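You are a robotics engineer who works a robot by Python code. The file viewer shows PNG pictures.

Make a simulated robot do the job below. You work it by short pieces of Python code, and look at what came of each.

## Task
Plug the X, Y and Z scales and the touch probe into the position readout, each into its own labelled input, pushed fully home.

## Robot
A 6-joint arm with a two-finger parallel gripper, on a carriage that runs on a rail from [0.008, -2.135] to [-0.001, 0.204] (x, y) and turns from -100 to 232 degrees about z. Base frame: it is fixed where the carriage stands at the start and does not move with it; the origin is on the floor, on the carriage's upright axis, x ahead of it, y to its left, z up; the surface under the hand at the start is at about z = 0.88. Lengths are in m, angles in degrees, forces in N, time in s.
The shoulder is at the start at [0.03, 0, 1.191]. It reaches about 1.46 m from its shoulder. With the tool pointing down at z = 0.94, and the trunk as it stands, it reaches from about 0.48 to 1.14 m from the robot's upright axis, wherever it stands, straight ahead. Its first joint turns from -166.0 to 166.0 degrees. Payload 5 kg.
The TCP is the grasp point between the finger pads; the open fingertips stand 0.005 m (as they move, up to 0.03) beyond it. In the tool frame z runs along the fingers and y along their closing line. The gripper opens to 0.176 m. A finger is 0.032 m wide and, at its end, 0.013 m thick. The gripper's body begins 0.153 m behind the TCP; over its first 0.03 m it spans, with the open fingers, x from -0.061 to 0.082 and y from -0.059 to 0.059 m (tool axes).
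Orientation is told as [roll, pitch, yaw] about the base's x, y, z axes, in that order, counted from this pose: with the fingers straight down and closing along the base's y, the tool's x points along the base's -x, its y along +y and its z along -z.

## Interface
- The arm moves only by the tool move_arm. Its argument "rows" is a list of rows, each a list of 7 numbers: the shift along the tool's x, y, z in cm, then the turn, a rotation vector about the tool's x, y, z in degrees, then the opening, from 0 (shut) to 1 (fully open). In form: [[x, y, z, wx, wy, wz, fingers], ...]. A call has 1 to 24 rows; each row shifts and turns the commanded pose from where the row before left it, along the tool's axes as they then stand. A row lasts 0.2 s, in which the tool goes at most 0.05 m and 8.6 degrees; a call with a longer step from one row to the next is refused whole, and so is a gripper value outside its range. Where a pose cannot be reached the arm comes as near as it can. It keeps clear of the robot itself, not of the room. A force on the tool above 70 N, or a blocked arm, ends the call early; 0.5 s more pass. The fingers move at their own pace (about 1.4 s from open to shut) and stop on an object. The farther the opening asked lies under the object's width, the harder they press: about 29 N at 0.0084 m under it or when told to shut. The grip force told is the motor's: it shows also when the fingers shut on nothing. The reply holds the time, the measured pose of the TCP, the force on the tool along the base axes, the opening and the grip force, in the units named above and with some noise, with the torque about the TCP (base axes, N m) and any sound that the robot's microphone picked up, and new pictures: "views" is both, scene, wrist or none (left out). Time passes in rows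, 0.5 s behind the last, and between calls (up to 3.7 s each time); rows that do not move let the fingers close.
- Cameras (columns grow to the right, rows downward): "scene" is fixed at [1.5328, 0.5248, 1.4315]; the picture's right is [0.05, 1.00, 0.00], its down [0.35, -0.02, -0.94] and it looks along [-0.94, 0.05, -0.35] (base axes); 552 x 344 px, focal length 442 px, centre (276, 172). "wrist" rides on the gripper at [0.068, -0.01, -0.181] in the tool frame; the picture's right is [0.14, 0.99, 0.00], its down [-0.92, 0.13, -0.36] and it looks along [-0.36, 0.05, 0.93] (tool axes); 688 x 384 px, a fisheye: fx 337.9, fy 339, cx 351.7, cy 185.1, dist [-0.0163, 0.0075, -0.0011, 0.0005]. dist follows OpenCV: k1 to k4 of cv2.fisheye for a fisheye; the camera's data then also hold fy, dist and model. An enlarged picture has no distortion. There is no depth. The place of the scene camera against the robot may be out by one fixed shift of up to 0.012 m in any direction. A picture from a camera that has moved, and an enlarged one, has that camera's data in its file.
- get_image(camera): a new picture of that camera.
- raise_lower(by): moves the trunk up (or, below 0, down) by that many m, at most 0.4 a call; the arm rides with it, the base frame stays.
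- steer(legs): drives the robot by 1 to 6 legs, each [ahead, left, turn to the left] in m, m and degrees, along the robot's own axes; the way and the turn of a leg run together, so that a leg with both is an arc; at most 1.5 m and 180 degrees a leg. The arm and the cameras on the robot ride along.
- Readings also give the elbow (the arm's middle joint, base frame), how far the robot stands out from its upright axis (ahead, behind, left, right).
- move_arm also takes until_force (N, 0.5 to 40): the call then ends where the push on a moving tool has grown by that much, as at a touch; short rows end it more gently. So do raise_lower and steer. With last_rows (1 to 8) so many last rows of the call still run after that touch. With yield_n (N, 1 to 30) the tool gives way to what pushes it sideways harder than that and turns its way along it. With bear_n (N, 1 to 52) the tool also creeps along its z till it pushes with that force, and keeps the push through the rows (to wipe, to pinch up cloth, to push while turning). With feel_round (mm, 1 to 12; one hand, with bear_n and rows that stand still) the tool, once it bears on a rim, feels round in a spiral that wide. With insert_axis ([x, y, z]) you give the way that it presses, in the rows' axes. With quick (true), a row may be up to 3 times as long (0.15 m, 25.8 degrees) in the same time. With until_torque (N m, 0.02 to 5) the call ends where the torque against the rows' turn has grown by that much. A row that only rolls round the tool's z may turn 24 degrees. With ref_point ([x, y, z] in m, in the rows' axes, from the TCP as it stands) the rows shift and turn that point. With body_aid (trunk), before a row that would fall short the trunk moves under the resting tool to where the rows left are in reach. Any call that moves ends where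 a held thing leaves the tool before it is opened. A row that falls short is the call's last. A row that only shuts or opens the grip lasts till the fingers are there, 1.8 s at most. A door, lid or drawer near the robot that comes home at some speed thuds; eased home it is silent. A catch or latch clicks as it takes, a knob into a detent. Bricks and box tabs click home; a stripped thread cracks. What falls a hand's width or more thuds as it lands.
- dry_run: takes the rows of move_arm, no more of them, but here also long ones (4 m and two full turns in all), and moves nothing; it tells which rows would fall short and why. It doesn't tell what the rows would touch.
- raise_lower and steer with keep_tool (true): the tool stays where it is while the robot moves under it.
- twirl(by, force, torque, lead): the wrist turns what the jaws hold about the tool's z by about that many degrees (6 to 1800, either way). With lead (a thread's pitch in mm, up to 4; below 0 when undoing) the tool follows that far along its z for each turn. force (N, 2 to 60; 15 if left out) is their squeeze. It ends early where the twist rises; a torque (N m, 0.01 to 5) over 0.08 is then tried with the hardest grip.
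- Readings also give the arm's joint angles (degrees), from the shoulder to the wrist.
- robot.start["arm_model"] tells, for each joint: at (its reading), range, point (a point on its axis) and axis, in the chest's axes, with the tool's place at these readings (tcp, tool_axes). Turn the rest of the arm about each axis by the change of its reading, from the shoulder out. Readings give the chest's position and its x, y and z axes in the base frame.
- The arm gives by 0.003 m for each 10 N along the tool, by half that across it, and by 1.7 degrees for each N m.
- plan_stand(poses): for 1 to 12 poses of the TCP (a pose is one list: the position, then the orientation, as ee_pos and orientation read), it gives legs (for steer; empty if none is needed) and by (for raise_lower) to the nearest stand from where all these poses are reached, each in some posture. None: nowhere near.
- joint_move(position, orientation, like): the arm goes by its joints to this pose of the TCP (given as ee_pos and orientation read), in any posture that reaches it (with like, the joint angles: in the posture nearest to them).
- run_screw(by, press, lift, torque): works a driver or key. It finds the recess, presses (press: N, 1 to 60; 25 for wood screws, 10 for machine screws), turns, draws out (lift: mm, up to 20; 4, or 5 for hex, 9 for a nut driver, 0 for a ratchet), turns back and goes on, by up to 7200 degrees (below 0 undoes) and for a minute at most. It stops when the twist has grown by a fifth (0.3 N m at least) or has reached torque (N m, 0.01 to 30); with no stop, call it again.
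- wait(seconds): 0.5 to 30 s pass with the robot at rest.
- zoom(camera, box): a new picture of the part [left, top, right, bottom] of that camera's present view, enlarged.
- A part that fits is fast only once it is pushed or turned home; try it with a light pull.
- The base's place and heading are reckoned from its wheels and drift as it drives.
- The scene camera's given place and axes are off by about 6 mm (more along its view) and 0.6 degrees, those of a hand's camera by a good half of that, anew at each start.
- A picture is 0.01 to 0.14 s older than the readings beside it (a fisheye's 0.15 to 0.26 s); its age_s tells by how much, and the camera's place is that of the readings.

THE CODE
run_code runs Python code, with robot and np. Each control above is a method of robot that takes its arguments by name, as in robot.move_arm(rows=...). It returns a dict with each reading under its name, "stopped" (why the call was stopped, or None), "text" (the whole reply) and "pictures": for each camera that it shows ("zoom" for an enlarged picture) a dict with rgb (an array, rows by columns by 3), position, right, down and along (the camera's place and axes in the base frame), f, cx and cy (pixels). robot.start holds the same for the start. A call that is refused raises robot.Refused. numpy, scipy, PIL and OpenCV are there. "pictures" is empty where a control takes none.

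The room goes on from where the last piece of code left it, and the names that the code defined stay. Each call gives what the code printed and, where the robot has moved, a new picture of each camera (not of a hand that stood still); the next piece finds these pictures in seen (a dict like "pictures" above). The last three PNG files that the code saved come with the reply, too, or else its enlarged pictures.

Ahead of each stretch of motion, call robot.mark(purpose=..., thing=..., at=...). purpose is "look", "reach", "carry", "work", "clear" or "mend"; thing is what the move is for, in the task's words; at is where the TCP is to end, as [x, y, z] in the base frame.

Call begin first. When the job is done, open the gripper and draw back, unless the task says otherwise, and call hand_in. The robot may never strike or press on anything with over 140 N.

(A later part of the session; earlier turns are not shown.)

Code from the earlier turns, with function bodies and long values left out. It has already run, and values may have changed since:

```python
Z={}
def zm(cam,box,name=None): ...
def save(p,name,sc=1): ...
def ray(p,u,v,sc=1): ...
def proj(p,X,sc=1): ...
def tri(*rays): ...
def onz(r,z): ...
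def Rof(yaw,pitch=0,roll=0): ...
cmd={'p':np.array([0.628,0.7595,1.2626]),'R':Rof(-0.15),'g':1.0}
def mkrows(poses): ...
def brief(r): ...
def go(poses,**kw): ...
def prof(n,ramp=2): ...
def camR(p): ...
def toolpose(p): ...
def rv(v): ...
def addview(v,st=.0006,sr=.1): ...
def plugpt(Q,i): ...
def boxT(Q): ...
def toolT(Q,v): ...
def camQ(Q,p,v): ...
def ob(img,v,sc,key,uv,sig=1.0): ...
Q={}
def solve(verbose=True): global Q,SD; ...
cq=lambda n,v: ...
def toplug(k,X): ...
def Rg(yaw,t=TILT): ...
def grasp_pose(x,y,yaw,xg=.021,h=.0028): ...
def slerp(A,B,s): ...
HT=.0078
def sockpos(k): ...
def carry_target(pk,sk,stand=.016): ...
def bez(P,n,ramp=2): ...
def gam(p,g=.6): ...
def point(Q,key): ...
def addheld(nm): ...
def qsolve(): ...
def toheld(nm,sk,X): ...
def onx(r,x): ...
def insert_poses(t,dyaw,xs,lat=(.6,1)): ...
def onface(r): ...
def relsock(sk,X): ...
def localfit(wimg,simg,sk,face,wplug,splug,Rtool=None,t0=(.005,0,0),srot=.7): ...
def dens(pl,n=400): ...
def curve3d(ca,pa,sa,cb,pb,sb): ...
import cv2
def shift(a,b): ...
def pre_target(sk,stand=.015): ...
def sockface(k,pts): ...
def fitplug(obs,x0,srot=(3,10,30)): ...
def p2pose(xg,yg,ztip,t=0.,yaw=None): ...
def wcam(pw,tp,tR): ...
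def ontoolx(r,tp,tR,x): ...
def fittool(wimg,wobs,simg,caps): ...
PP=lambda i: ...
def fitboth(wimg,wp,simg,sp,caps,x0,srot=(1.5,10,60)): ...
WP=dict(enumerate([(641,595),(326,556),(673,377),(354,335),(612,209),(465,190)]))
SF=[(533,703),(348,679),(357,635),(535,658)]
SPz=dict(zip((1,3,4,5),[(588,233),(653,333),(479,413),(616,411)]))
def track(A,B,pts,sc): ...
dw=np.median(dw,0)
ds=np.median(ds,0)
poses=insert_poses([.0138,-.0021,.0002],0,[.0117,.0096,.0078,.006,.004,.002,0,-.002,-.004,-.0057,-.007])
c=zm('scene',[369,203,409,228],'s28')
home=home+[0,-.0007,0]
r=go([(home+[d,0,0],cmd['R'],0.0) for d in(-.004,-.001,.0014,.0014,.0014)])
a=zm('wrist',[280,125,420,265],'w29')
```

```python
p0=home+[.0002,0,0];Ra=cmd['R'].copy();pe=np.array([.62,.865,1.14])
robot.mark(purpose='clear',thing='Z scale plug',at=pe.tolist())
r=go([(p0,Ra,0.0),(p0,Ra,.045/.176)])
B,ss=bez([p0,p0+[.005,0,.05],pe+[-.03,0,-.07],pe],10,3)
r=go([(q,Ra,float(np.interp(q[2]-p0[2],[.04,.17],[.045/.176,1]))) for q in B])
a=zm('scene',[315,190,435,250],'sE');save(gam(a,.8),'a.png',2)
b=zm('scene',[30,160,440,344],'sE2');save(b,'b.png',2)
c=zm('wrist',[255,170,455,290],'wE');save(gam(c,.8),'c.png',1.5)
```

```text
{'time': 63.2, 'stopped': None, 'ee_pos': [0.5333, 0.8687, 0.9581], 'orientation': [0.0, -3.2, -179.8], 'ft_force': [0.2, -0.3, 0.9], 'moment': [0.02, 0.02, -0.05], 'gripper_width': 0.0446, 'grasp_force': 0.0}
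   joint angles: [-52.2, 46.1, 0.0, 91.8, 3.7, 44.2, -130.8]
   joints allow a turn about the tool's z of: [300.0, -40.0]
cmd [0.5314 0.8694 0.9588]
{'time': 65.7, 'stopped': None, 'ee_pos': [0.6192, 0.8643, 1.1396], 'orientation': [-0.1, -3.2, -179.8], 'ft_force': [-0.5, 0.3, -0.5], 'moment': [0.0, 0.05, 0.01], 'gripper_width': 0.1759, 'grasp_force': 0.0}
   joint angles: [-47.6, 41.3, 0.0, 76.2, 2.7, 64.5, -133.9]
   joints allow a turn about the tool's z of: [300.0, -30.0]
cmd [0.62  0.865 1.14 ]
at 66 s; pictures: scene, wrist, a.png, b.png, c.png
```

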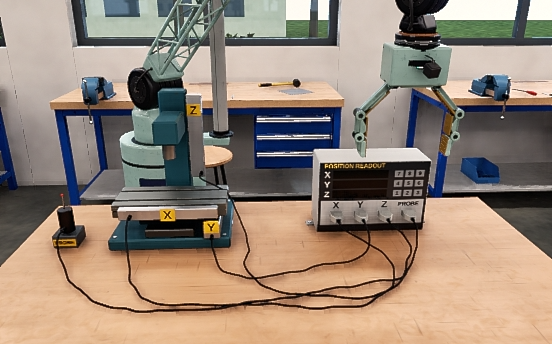

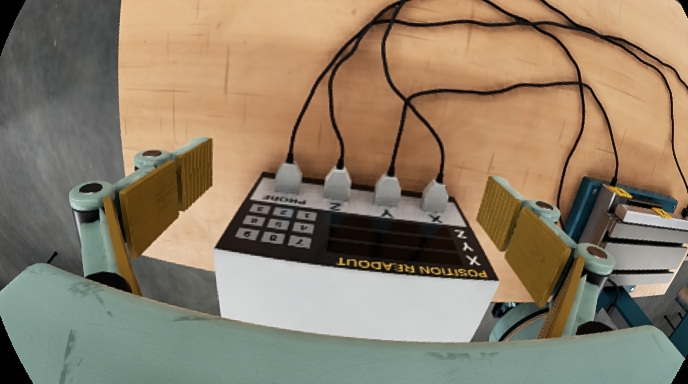

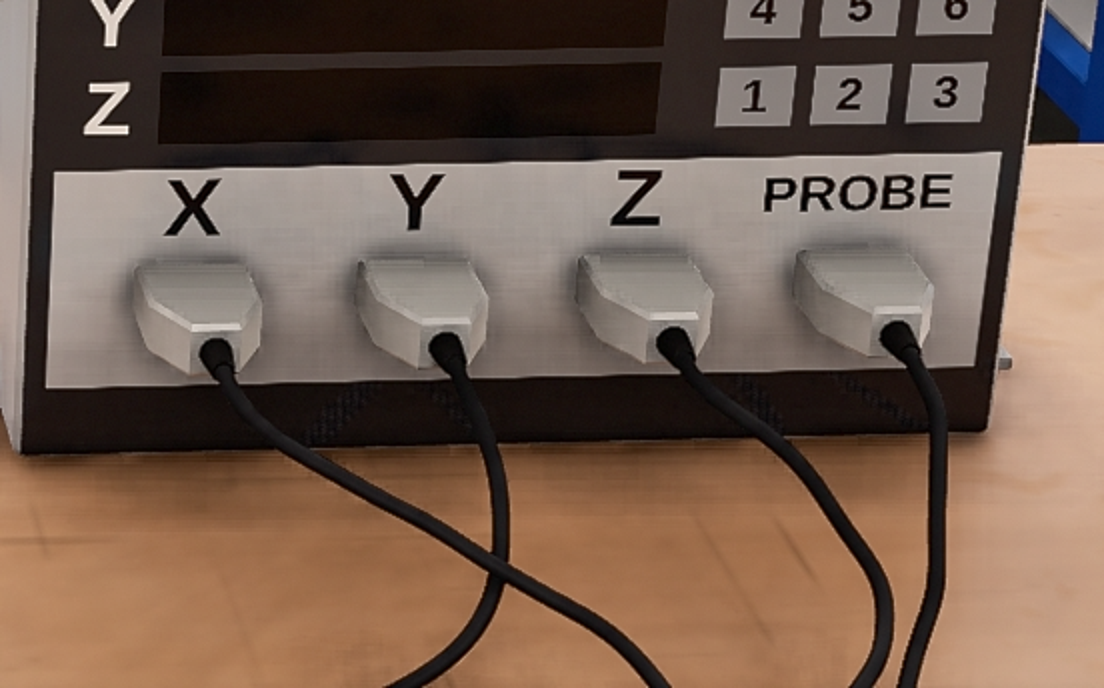

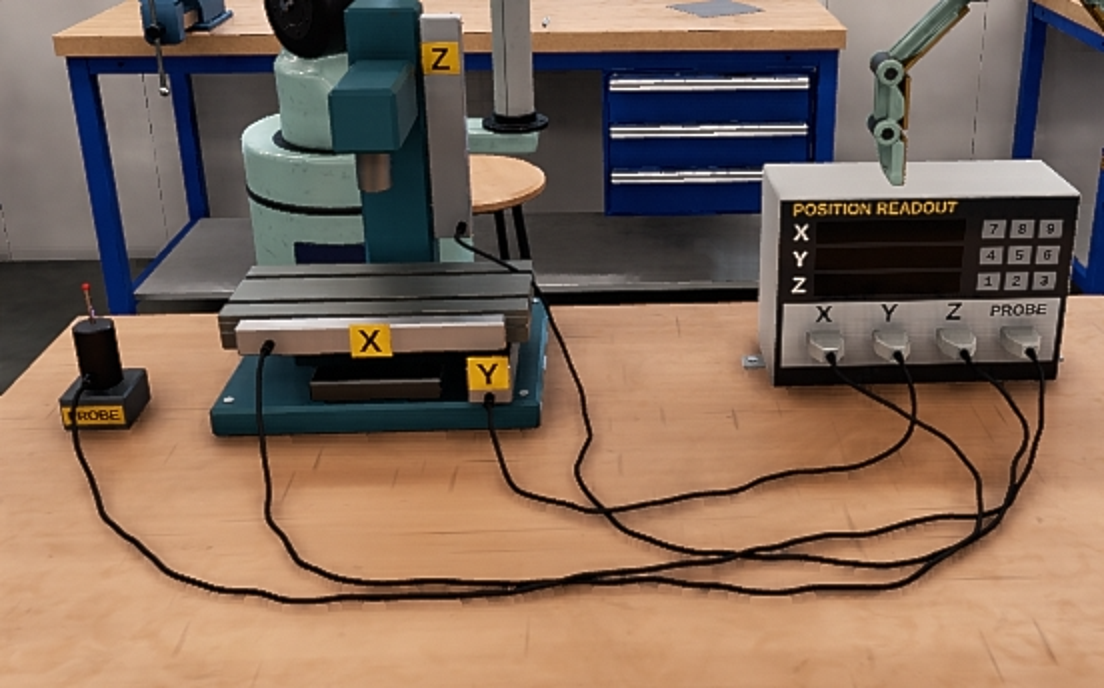

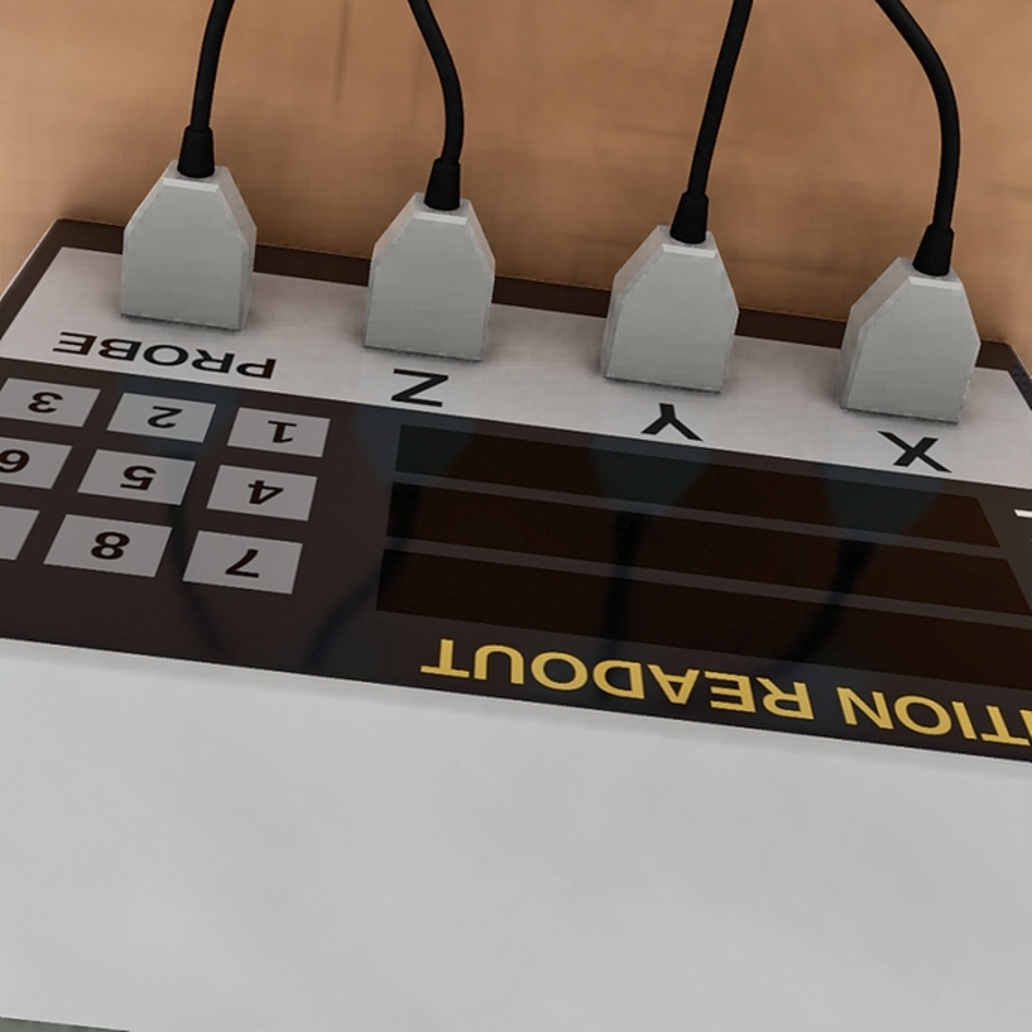

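```python
cw=cq('wE','w');cs=cq('sE','s')
for k,nm,(wa,wb),(sa,sb) in [(0,'X',((958,296),(907,289)),((193,324),(240,323))),(1,'Y',((712,264),(661,258)),((421,318),(467,317))),(2,'Z',((464,231),(413,224)),((646,313),(693,312))),(3,'PROBE',((215,198),(163,191)),((875,308),(920,307)))]:
    X=np.mean([tri(ray(cw,*w,1.5),ray(cs,*s_,2))[0] for w,s_ in((wa,sa),(wb,sb))],0)
    print(nm,((relsock(k,X)-[Q['shape'][2],0,HT])*1000).round(1))
```

```text
X [-2.5  0.6 -1.2]
Y [-2.8  0.6 -1.2]
Z [-2.7  0.3 -1.2]
PROBE [-2.2  0.2 -0.8]
at 66 s; pictures: none, as the robot has not moved
```

Request:
hand_in()

```text
Handed in.
```

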